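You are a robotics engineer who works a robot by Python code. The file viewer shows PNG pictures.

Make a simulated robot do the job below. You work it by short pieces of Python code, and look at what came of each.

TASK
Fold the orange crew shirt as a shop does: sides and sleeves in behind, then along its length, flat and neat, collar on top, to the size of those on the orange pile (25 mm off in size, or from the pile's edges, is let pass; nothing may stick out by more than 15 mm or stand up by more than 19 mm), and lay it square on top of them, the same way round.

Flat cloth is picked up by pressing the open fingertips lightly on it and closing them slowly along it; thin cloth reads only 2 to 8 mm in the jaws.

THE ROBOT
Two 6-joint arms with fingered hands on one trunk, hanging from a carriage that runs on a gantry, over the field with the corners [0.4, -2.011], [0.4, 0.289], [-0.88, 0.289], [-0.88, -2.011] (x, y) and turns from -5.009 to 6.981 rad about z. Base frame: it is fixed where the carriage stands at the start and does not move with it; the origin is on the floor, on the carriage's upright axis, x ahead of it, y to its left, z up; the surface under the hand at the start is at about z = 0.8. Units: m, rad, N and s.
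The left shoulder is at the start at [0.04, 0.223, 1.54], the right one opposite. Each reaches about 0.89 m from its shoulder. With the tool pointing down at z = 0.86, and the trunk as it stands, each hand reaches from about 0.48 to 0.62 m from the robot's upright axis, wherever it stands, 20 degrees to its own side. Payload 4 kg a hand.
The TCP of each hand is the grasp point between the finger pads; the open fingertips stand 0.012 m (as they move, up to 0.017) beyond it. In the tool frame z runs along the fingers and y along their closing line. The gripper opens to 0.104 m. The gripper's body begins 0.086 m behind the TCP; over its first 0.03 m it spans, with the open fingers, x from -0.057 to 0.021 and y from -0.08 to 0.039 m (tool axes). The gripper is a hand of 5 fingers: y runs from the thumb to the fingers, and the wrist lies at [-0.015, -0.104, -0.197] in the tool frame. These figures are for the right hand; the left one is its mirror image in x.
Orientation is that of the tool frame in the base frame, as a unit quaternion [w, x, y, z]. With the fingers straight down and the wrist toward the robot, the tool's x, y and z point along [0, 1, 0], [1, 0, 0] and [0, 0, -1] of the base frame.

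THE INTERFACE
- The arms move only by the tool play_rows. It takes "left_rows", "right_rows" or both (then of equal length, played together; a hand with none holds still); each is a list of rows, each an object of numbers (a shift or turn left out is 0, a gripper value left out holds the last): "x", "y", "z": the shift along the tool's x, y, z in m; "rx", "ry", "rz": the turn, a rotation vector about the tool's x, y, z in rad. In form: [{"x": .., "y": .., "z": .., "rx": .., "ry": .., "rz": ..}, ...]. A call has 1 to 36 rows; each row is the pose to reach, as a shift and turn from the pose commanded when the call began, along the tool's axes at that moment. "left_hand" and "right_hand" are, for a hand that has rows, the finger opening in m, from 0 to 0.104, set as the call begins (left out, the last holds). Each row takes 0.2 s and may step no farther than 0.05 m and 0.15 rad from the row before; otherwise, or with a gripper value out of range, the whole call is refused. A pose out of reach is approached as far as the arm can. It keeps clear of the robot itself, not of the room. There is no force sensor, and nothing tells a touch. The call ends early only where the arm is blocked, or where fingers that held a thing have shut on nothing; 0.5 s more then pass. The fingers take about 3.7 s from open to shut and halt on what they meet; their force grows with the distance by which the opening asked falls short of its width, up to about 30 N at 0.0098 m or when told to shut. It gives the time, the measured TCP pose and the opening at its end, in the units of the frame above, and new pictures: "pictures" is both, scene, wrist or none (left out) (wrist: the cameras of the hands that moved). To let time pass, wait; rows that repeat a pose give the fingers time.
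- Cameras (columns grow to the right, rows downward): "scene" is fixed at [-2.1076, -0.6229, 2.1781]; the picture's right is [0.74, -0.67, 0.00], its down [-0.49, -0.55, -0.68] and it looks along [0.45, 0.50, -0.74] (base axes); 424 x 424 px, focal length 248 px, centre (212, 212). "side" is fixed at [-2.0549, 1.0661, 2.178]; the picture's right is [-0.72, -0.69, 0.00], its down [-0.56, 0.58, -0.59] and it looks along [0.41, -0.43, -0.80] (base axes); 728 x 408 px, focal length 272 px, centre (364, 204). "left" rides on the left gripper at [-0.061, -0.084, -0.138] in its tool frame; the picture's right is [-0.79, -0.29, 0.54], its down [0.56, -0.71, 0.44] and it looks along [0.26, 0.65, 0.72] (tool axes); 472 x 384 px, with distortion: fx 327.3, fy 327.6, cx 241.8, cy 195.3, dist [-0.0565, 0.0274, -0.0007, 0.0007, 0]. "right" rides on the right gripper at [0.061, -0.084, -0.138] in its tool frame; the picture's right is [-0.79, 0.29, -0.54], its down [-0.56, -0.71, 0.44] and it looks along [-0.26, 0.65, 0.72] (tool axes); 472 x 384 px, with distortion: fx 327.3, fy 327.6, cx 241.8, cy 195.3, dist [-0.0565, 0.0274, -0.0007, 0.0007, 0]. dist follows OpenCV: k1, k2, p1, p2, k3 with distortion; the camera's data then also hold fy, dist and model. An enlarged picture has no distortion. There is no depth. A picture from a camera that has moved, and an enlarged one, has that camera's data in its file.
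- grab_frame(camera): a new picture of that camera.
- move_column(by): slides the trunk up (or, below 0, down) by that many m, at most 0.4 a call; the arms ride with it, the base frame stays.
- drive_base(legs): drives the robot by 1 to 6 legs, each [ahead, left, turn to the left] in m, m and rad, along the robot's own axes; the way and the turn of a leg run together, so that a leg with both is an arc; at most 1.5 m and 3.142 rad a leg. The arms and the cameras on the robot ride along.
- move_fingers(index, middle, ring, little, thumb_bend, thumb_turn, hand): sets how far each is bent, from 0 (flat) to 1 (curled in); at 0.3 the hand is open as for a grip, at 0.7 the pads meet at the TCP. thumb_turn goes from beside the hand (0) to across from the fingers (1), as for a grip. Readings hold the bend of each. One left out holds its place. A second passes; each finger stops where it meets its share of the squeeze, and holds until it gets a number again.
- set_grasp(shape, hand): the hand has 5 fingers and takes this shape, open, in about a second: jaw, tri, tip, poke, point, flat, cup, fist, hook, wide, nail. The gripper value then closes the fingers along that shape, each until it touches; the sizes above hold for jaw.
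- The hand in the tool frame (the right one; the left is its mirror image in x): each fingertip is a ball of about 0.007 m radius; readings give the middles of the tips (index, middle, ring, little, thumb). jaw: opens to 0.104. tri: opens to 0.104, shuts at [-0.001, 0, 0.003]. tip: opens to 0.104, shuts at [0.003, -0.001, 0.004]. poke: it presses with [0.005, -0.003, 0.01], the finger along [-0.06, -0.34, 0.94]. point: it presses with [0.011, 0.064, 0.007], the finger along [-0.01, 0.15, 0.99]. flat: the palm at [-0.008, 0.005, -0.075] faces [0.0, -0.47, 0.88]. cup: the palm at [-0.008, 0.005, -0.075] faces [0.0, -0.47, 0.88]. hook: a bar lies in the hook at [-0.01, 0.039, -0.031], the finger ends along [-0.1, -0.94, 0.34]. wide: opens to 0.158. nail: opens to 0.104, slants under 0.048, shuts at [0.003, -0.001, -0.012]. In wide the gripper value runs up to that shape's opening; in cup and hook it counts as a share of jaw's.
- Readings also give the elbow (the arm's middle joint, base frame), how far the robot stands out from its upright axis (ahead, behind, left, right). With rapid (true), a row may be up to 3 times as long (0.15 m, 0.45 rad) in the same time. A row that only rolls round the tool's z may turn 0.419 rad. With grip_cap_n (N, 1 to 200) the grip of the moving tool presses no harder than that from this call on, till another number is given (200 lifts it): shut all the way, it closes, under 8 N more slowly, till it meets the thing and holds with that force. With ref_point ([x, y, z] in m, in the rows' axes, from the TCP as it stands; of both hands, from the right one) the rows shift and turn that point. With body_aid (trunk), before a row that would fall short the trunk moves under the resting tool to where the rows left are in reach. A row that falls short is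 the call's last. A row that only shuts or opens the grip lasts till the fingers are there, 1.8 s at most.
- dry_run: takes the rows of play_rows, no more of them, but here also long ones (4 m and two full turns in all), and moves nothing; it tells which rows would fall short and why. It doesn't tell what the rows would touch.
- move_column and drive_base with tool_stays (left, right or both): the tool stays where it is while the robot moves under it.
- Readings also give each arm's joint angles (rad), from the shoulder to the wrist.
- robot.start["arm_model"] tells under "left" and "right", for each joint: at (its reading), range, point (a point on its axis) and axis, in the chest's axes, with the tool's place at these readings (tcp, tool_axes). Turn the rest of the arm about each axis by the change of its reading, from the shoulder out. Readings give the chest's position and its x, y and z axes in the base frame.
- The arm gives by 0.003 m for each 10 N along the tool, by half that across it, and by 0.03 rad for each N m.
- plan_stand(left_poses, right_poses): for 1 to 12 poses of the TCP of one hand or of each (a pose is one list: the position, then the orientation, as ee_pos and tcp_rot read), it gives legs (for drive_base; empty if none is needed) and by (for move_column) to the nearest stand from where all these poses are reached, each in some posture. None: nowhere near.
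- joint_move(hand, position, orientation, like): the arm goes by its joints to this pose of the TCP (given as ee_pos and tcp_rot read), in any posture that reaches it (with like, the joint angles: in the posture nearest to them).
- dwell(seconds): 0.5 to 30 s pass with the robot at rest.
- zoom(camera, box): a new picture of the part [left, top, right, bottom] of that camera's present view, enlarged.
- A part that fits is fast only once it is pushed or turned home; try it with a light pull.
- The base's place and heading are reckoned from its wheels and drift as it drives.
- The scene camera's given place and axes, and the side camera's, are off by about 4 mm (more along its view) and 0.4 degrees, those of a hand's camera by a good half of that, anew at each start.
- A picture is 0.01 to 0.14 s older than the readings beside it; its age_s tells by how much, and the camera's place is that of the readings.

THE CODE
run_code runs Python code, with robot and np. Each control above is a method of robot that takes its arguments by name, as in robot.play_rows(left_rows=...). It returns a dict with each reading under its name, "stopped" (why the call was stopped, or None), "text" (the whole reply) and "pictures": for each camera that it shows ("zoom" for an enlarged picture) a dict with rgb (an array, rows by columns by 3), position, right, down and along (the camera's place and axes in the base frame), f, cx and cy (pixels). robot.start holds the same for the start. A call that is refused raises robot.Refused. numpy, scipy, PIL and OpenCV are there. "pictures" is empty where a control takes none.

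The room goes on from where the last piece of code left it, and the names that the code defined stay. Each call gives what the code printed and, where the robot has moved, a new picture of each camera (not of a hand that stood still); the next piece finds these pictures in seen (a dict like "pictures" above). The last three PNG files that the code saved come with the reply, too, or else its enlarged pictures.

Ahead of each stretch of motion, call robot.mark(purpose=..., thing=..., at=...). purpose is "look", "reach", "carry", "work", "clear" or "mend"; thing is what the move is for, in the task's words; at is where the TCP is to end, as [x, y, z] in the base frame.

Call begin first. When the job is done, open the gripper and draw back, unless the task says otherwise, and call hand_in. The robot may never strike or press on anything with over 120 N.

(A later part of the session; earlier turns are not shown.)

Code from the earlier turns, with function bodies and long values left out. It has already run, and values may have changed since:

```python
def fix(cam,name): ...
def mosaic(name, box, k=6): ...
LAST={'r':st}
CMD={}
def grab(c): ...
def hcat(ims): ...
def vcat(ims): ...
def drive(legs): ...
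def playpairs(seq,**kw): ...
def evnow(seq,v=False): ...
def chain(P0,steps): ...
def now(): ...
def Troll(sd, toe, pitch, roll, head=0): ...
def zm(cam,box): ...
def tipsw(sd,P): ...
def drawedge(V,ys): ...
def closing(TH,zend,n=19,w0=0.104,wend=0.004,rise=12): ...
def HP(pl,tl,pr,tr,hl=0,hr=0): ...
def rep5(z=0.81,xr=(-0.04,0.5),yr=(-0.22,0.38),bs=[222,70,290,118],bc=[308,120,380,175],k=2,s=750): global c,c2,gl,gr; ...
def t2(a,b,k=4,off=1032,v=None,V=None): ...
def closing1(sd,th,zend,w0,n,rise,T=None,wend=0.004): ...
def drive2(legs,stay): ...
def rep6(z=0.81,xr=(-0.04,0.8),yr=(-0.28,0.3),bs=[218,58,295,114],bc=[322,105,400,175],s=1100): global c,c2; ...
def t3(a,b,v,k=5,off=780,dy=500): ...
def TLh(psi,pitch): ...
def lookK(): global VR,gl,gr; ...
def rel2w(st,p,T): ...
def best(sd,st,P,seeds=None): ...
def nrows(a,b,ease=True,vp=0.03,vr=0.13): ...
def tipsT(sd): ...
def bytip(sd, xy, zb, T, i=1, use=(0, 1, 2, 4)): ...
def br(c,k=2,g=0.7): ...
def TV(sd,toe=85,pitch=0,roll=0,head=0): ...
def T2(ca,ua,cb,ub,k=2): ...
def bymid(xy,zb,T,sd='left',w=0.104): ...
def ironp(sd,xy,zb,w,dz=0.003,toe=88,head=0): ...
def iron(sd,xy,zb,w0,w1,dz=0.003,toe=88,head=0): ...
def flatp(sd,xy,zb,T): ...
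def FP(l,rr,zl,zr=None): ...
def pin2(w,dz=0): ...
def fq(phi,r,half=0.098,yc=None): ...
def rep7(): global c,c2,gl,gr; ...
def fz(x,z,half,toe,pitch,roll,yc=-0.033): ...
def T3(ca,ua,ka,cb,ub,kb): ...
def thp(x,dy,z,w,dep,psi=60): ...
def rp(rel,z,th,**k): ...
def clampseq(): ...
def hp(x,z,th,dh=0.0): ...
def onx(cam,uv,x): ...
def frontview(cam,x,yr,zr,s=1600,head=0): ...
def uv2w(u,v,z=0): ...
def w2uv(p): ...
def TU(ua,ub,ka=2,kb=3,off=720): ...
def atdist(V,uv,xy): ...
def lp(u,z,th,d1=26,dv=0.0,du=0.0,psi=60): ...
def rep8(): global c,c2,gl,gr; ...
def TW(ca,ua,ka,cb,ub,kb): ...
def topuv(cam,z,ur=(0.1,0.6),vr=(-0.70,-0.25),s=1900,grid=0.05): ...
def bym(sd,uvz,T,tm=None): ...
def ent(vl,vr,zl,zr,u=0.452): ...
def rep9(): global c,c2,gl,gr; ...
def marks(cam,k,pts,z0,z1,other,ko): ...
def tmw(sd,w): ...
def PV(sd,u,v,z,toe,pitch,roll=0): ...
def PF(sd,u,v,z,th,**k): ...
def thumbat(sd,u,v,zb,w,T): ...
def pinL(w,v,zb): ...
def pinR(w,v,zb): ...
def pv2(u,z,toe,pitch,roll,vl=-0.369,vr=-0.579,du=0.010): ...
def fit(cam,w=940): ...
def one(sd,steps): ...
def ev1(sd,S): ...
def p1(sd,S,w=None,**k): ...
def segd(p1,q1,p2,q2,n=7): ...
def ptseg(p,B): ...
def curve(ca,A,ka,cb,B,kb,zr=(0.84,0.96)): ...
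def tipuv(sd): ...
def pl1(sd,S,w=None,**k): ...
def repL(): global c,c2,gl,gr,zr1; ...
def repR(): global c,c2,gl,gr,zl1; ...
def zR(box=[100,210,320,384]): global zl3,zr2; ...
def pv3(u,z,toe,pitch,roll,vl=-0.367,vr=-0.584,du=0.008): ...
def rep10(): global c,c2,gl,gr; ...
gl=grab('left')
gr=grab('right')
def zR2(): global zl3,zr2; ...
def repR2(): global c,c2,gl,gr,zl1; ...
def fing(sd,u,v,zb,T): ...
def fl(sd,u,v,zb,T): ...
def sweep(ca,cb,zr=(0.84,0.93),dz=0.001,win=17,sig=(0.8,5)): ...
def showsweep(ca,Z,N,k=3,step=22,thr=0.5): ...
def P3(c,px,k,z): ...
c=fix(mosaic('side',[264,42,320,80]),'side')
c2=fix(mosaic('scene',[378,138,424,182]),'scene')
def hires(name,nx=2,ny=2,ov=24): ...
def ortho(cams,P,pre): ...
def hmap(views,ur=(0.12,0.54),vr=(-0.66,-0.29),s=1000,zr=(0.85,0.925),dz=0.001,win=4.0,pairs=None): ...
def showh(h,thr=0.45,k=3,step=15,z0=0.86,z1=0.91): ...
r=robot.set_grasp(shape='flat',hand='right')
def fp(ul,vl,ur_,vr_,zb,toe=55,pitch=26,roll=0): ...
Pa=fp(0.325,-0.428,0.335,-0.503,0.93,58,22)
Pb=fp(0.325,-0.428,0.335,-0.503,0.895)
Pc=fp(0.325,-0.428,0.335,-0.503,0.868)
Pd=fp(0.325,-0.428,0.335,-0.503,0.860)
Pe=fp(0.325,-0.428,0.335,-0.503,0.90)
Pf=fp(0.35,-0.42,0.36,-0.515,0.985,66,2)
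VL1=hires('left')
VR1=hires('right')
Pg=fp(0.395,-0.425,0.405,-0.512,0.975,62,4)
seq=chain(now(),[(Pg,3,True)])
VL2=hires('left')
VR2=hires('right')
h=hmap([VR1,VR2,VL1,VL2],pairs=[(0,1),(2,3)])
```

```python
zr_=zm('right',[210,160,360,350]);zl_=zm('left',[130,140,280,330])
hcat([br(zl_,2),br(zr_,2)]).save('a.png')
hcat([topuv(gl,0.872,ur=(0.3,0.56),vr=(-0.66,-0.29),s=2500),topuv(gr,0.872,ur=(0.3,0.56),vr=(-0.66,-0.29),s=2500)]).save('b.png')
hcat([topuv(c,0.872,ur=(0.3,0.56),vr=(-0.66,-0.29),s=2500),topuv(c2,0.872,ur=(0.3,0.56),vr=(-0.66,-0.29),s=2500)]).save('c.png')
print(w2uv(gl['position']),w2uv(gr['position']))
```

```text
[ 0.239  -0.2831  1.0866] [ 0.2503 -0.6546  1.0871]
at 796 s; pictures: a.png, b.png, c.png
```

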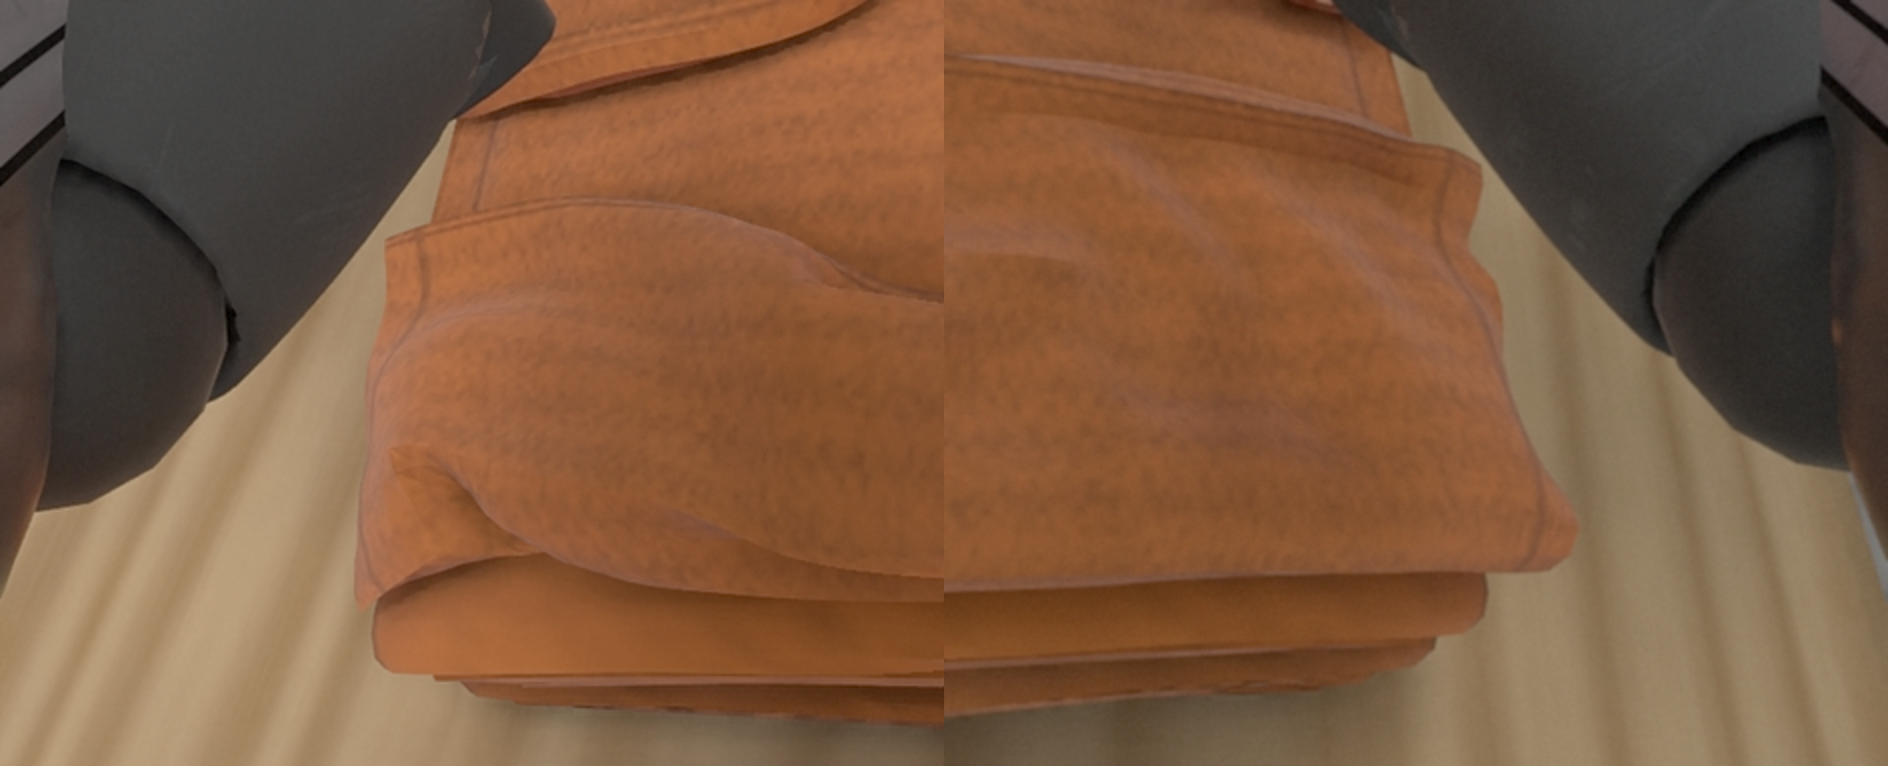

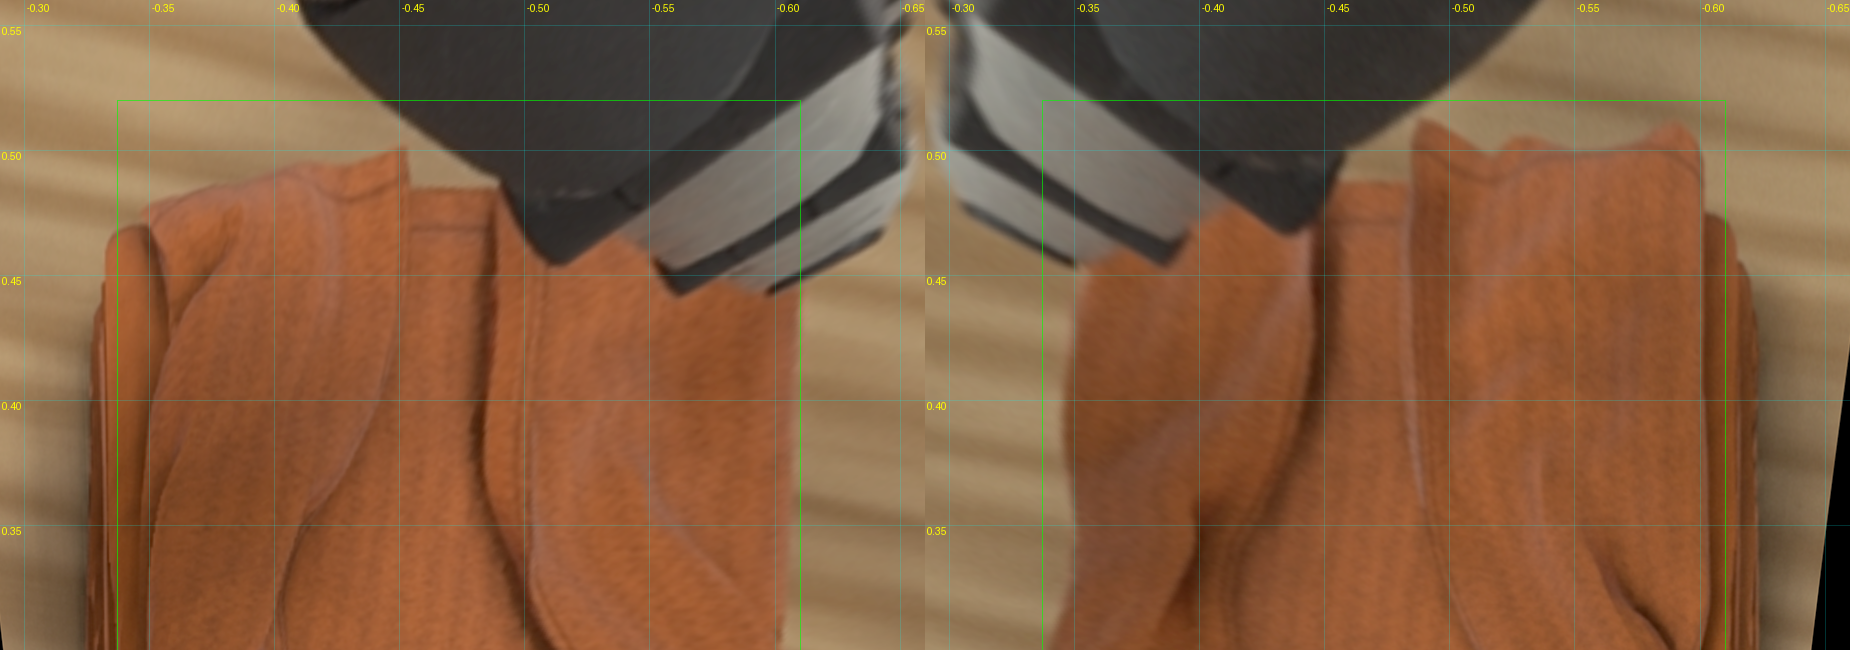

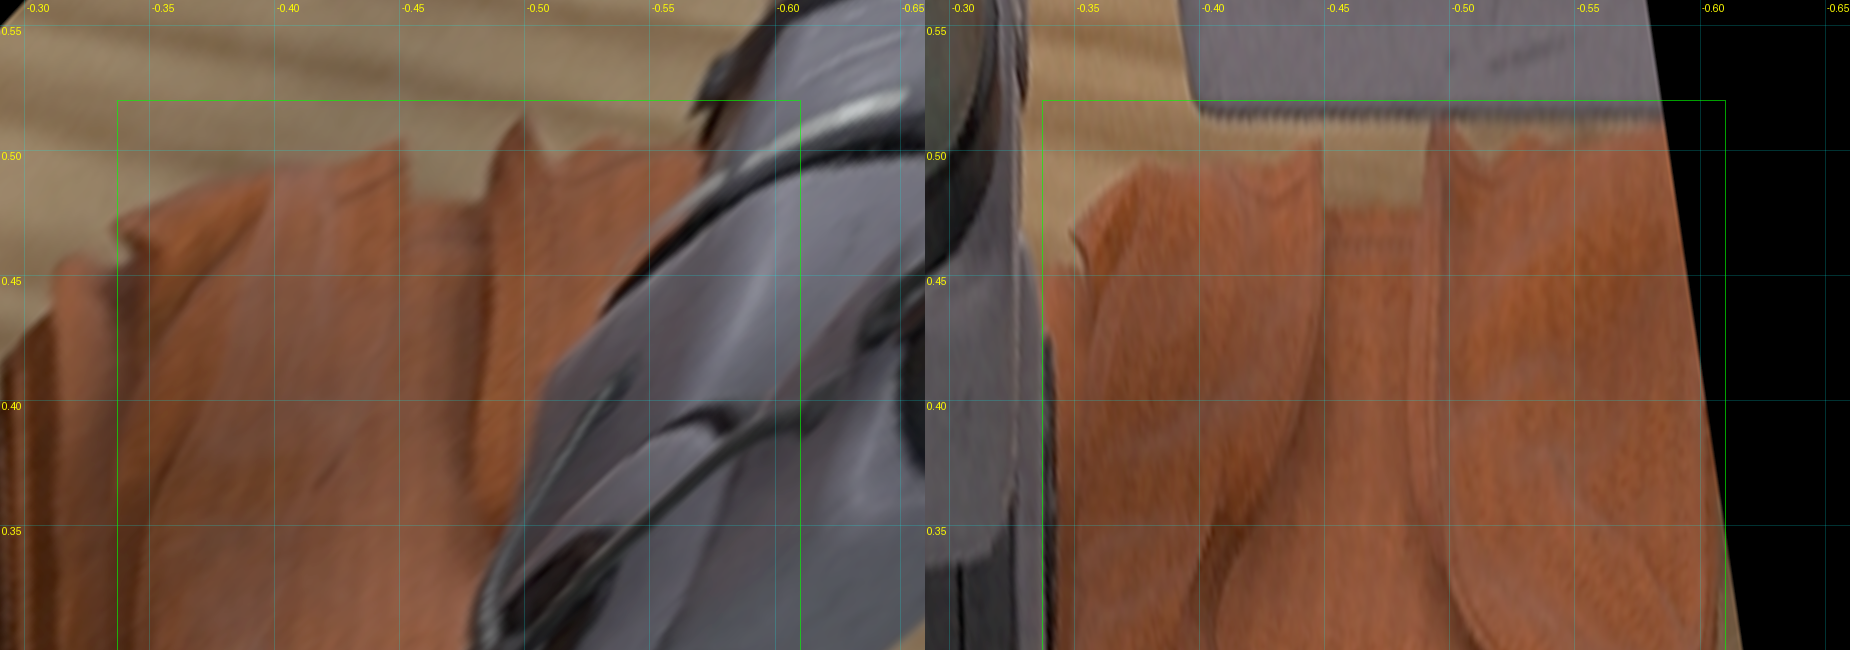

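```python
Pb=fp(0.468,-0.438,0.478,-0.497,0.90);Pc=fp(0.468,-0.438,0.478,-0.497,0.860)
seq=chain(now(),[(Pb,6,False),(Pc,5,True)])+[Pc]*3;evnow(seq)
robot.mark(purpose='work',thing='orange crew shirt: press the side folds flat at the hem',at=[float(x) for x in Pc[1][0]])
playpairs(seq);print(tipuv('left'),tipuv('right'));rep9()
```

```text
err 0.0001 margin 0.09 sv 0.073 clear 0.103
t 798.9 stopped None chest [-0.0737, -0.4926, 1.3813] base [-0.0741, -0.4958, 0.164]
  left [ 0.4659 -0.2991  0.8062] dev [ 0.4  0.2 -0.3] rot [ 0.003 -0.006  0.004] w 0.0 bend [0.0, 0.0, 0.0, 0.0, 0.32, 0.01] tipz [0.864  0.8633 0.8631 0.8652 0.8663]
  right [ 0.5064 -0.4858  0.8058] dev [-0.5  0.1 -0.7] rot [ 0.006  0.003 -0.003] w 0.0 bend [0.0, 0.0, 0.0, 0.01, 0.7, 0.01] tipz [0.8642 0.8636 0.8683 0.8634 0.8659]
[[ 0.4407 -0.4418  0.871 ]
 [ 0.4675 -0.4373  0.8703]
 [ 0.4826 -0.4135  0.8701]
 [ 0.4874 -0.3803  0.8722]
 [ 0.3933 -0.4195  0.8733]] [[ 0.4509 -0.493   0.8712]
 [ 0.4778 -0.4988  0.8706]
 [ 0.4922 -0.5206  0.8753]
 [ 0.4966 -0.555   0.8704]
 [ 0.404  -0.5162  0.8729]]
at 800 s; pictures: scene, right, left, side, a.png, b.png
```

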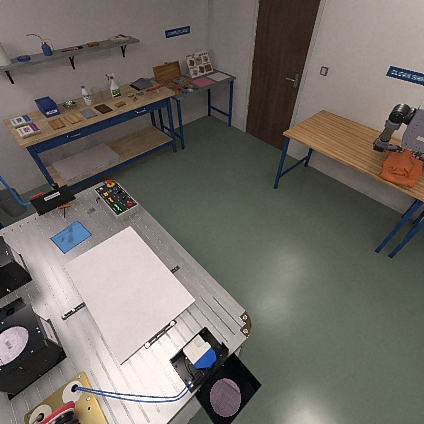

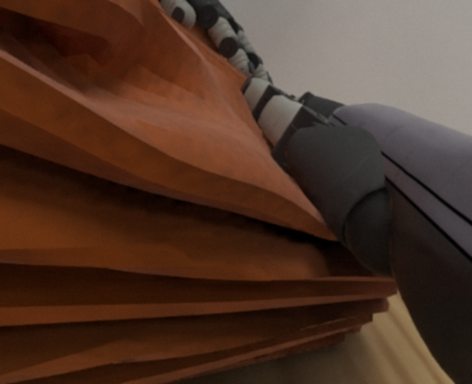

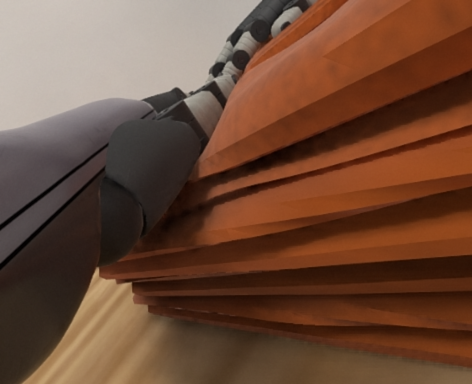

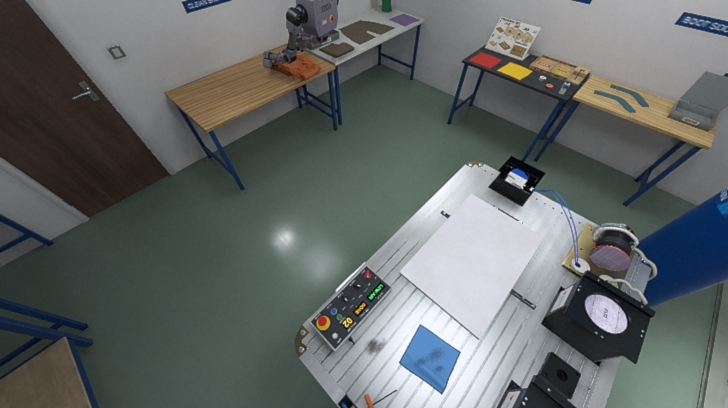

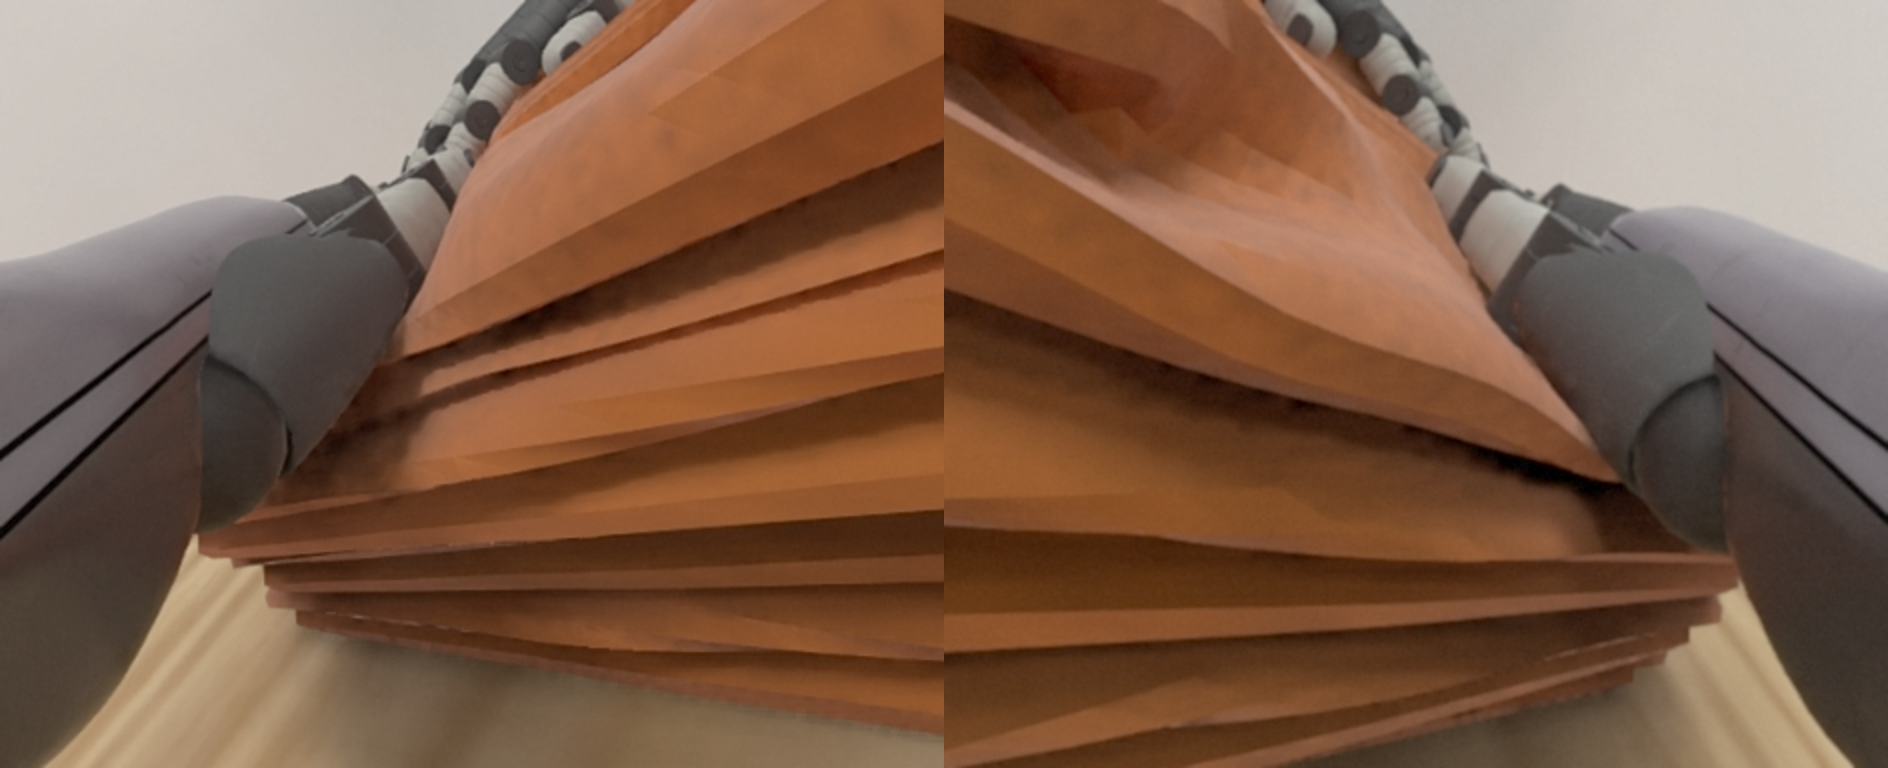

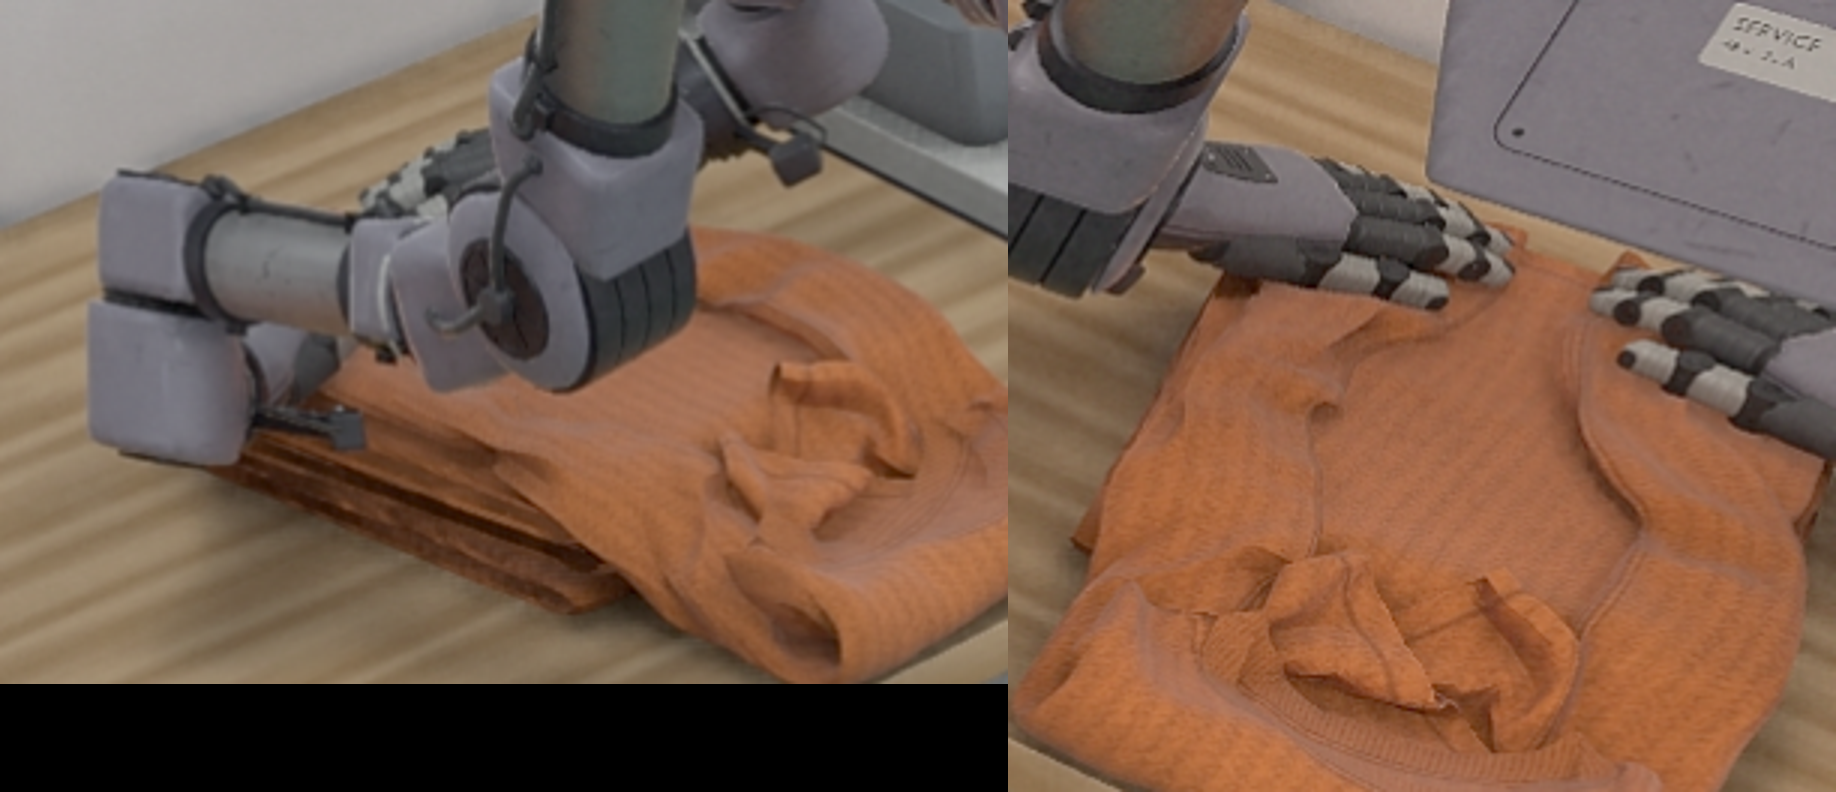

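```python
Pe=fp(0.468,-0.438,0.478,-0.497,0.90)
Pg=(PV('left',0.40,-0.335,0.975,84,8,0),PV('right',0.40,-0.61,0.975,84,8,0))
seq=chain(now(),[(Pe,3,False),(Pg,7,True)]);evnow(seq)
robot.mark(purpose='reach',thing='orange crew shirt: shoulders, for the fold along its length',at=[float(x) for x in uv2w(0.08,-0.60,0.86)])
playpairs(seq)
r=robot.set_grasp(shape='jaw',hand='left');r=robot.set_grasp(shape='jaw',hand='right');LAST['r']=r
VL1=hires('left');VR1=hires('right');rep9()
hcat([topuv(gl,0.872,ur=(0.2,0.56),vr=(-0.66,-0.29),s=2500),topuv(gr,0.872,ur=(0.2,0.56),vr=(-0.66,-0.29),s=2500)]).save('c.png')
```

```text
err 0.0000 margin 0.17 sv 0.081 clear 0.103
t 802.0 stopped None chest [-0.0741, -0.4926, 1.3813] base [-0.0741, -0.4958, 0.164]
  left [ 0.4488 -0.2638  0.9744] dev [-1.   0.6 -0.6] rot [ 0.001 -0.003  0.001] w 0.0 bend [0.0, 0.0, 0.0, 0.0, 0.7, 0.01] tipz [1.0057 1.0014 1.0045 1.0139 1.0215]
  right [ 0.4947 -0.536   0.9734] dev [-0.5 -0.4 -1.6] rot [ 0.003 -0.002 -0.001] w 0.0 bend [0.0, 0.0, 0.01, 0.01, 0.71, 0.0] tipz [1.0051 1.0004 1.0034 1.0124 1.0208]
at 804 s; pictures: scene, right, left, side, a.png, b.png, c.png
```

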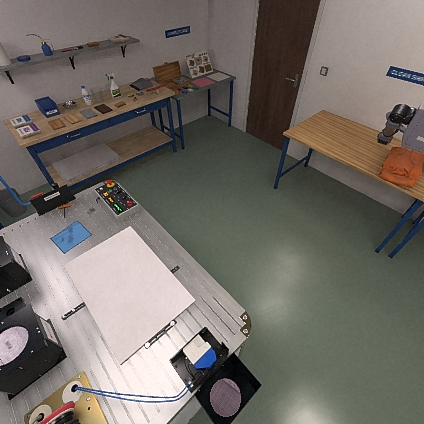

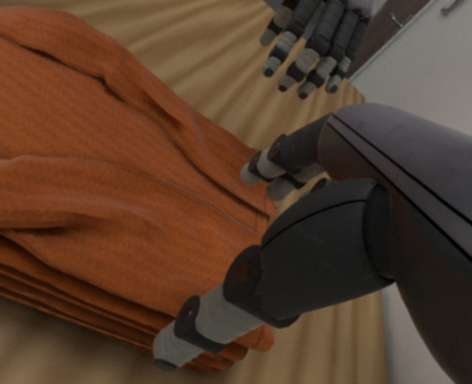

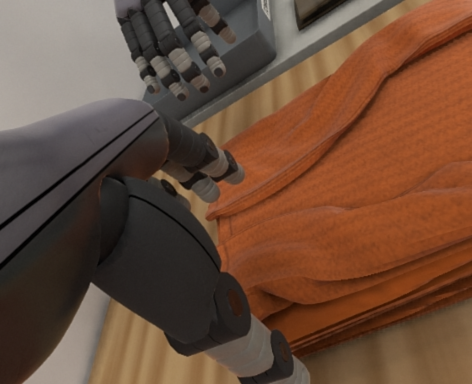

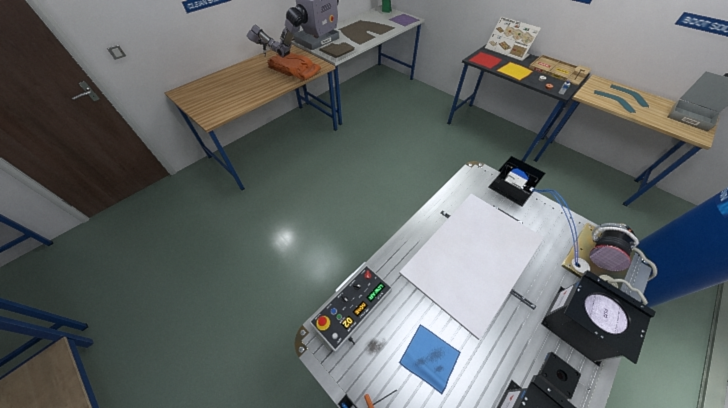

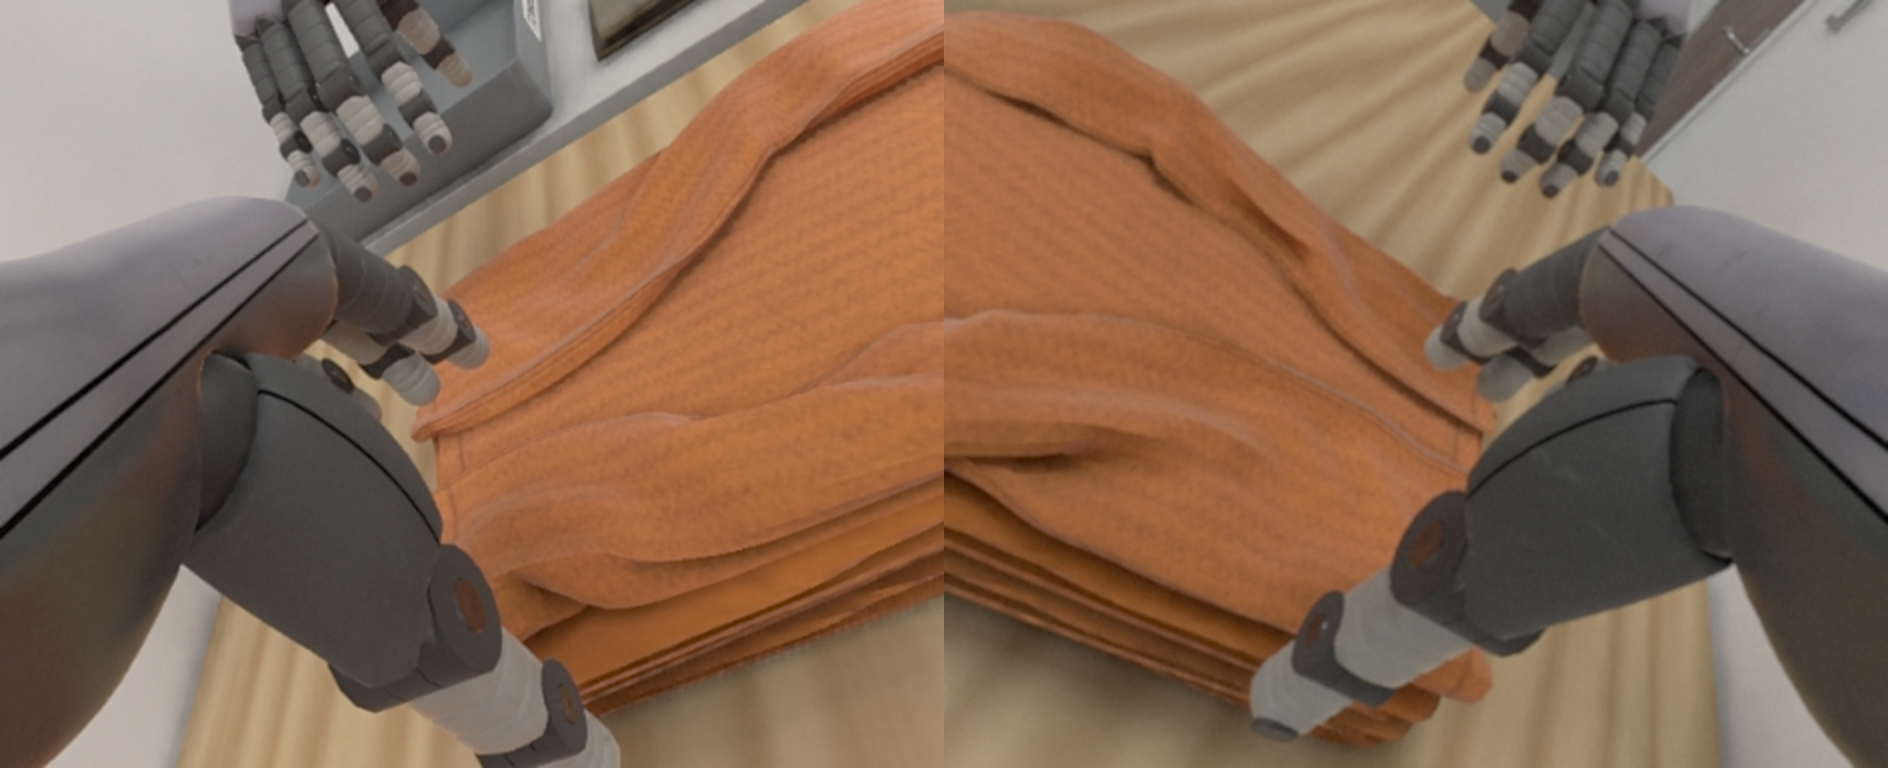

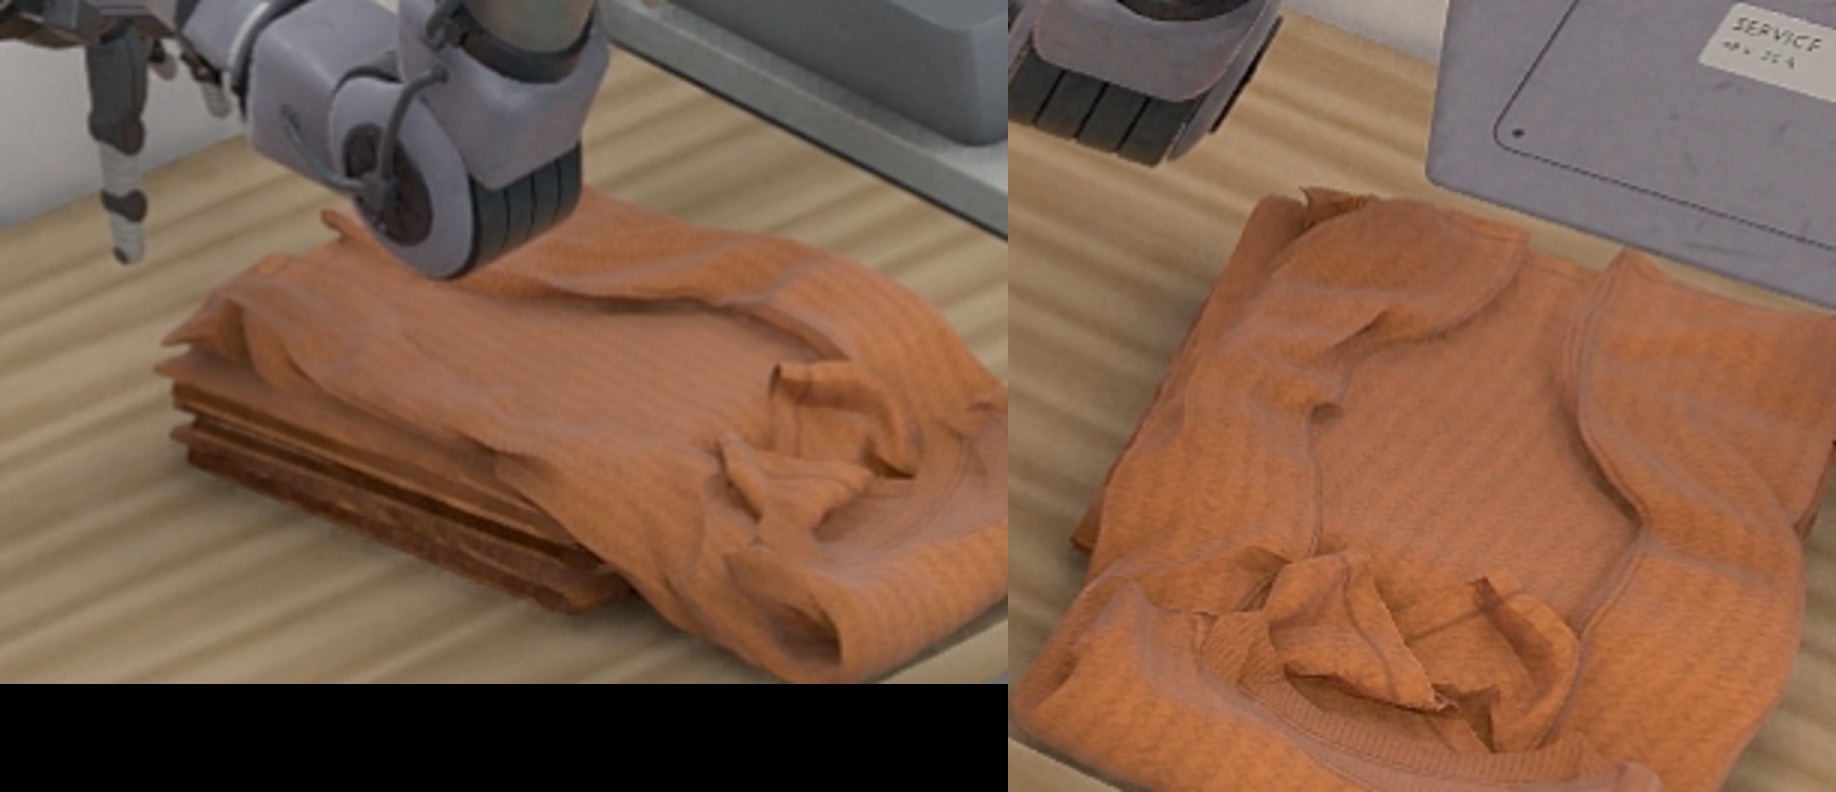

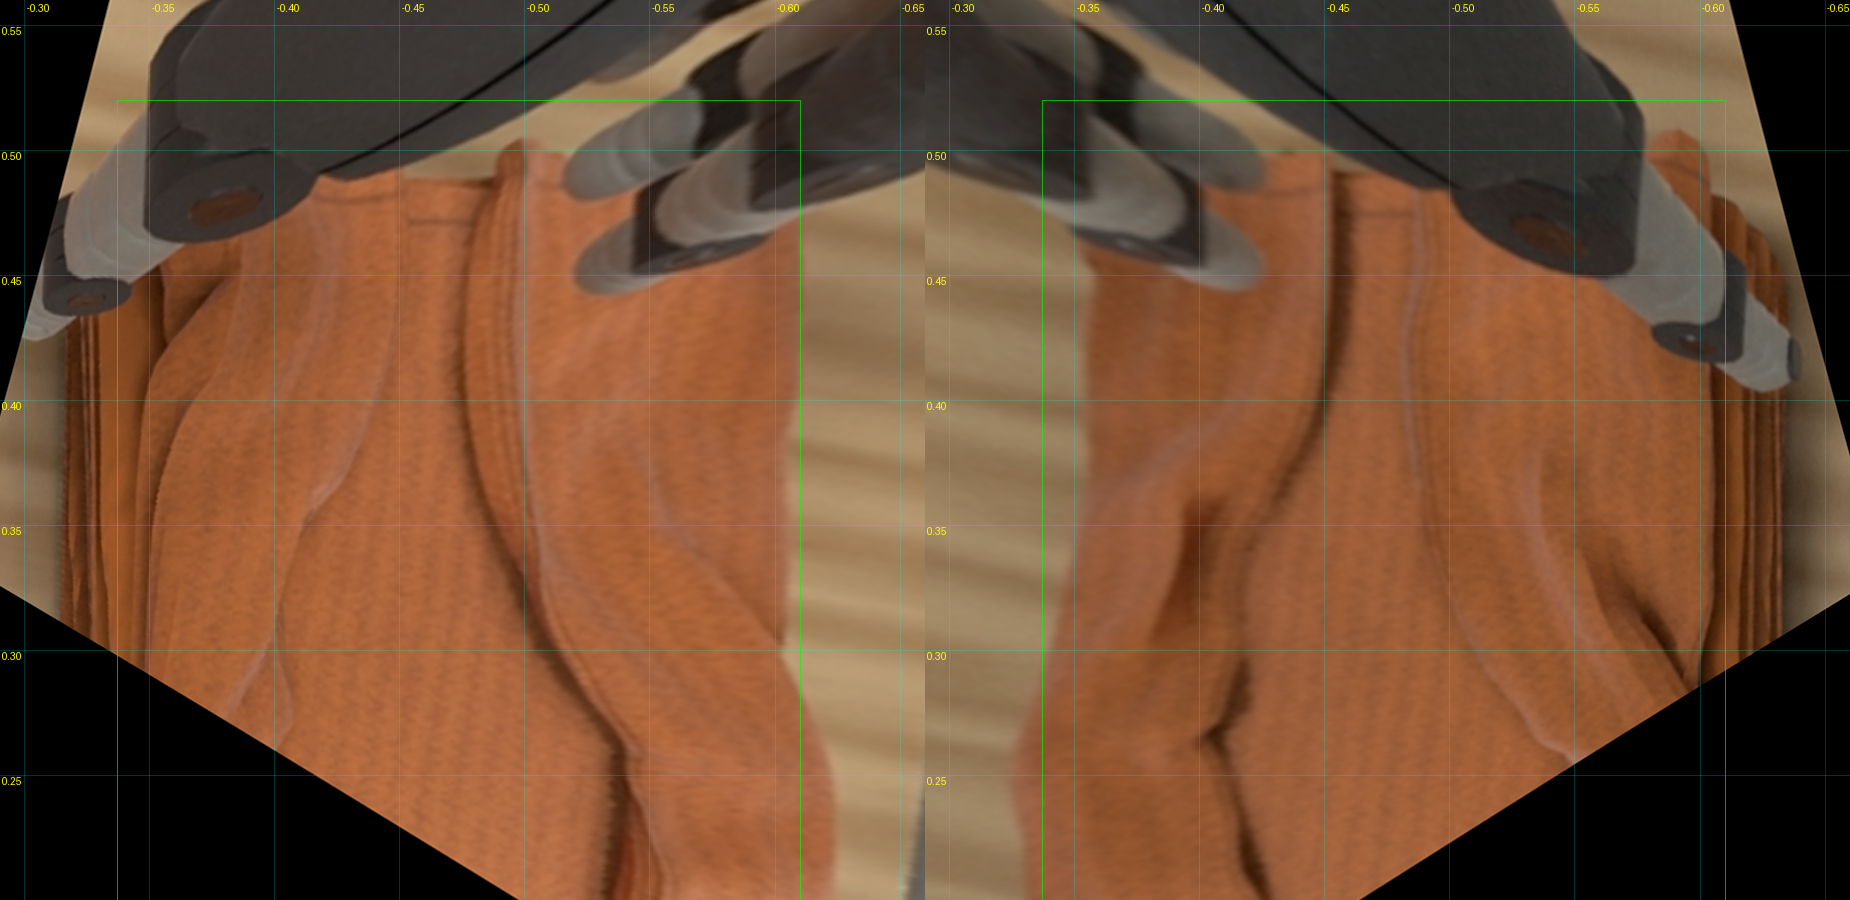

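```python
drive([[-0.16,0,0]]);VL1=hires('left');VR1=hires('right');g1=(grab('left'),grab('right'))
drive([[-0.065,0,0]]);VL2=hires('left');VR2=hires('right');g2=(grab('left'),grab('right'))
drive([[-0.065,0,0]]);VL3=hires('left');VR3=hires('right');g3=(grab('left'),grab('right'))
h=hmap([VR1,VR2,VR3,VL1,VL2,VL3],ur=(-0.06,0.30),zr=(0.795,0.91),pairs=[(0,1),(1,2),(3,4),(4,5)]);showh(h,z0=0.81,z1=0.90).save('c.png')
vcat([hcat([br(g2[0],2),br(g2[1],2)]),hcat([br(g3[0],2),br(g3[1],2)])]).save('a.png')
c=fix(mosaic('side',[264,42,320,80]),'side');c2=fix(mosaic('scene',[378,144,424,188]),'scene');hcat([br(c,3),br(c2,3)]).save('b.png')
print(w2uv(CMD['left'][0]),w2uv(CMD['right'][0]))
```

```text
t 805.5 stopped None chest [-0.231, -0.5186, 1.3813] base [-0.2312, -0.5184, 0.165]
  left [ 0.2917 -0.2891  0.9741] dev [-0.7  0.4 -0.9] rot [-0.001 -0.003  0.002] w 0.1021 bend [0.31, 0.3, 0.3, 0.31, 0.3, 0.98] tipz [0.972  0.9714 0.9756 0.9925 0.9567]
  right [ 0.3376 -0.561   0.973 ] dev [-0.6 -0.3 -2. ] rot [ 0.003 -0.    -0.002] w 0.0973 bend [0.3, 0.3, 0.3, 0.3, 0.34, 0.98] tipz [0.9721 0.9709 0.9748 0.9913 0.9556]
t 813.0 stopped None chest [-0.2955, -0.5293, 1.3813] base [-0.2929, -0.5274, 0.168]
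  left [ 0.2273 -0.2998  0.9742] dev [-0.6  0.4 -0.8] rot [-0.001 -0.003  0.002] w 0.1021 bend [0.31, 0.3, 0.3, 0.31, 0.3, 0.98] tipz [0.9721 0.9715 0.9757 0.9926 0.9568]
  right [ 0.2732 -0.5717  0.9731] dev [-0.5 -0.3 -1.9] rot [ 0.003 -0.    -0.002] w 0.0973 bend [0.3, 0.3, 0.3, 0.3, 0.34, 0.98] tipz [0.9722 0.971  0.9749 0.9914 0.9557]
t 820.5 stopped None chest [-0.3593, -0.5399, 1.3813] base [-0.3571, -0.5379, 0.162]
  left [ 0.1634 -0.3104  0.974 ] dev [-0.7  0.4 -1. ] rot [-0.001 -0.003  0.002] w 0.1021 bend [0.31, 0.3, 0.3, 0.31, 0.3, 0.98] tipz [0.9719 0.9713 0.9755 0.9924 0.9566]
  right [ 0.2093 -0.5823  0.9729] dev [-0.6 -0.3 -2.1] rot [ 0.003 -0.    -0.002] w 0.0973 bend [0.3, 0.3, 0.3, 0.3, 0.34, 0.98] tipz [0.972  0.9708 0.9747 0.9912 0.9555]
[ 0.1105 -0.3336  0.975 ] [ 0.1109 -0.6086  0.975 ]
at 829 s; pictures: scene, right, left, side, c.png, a.png, b.png
```

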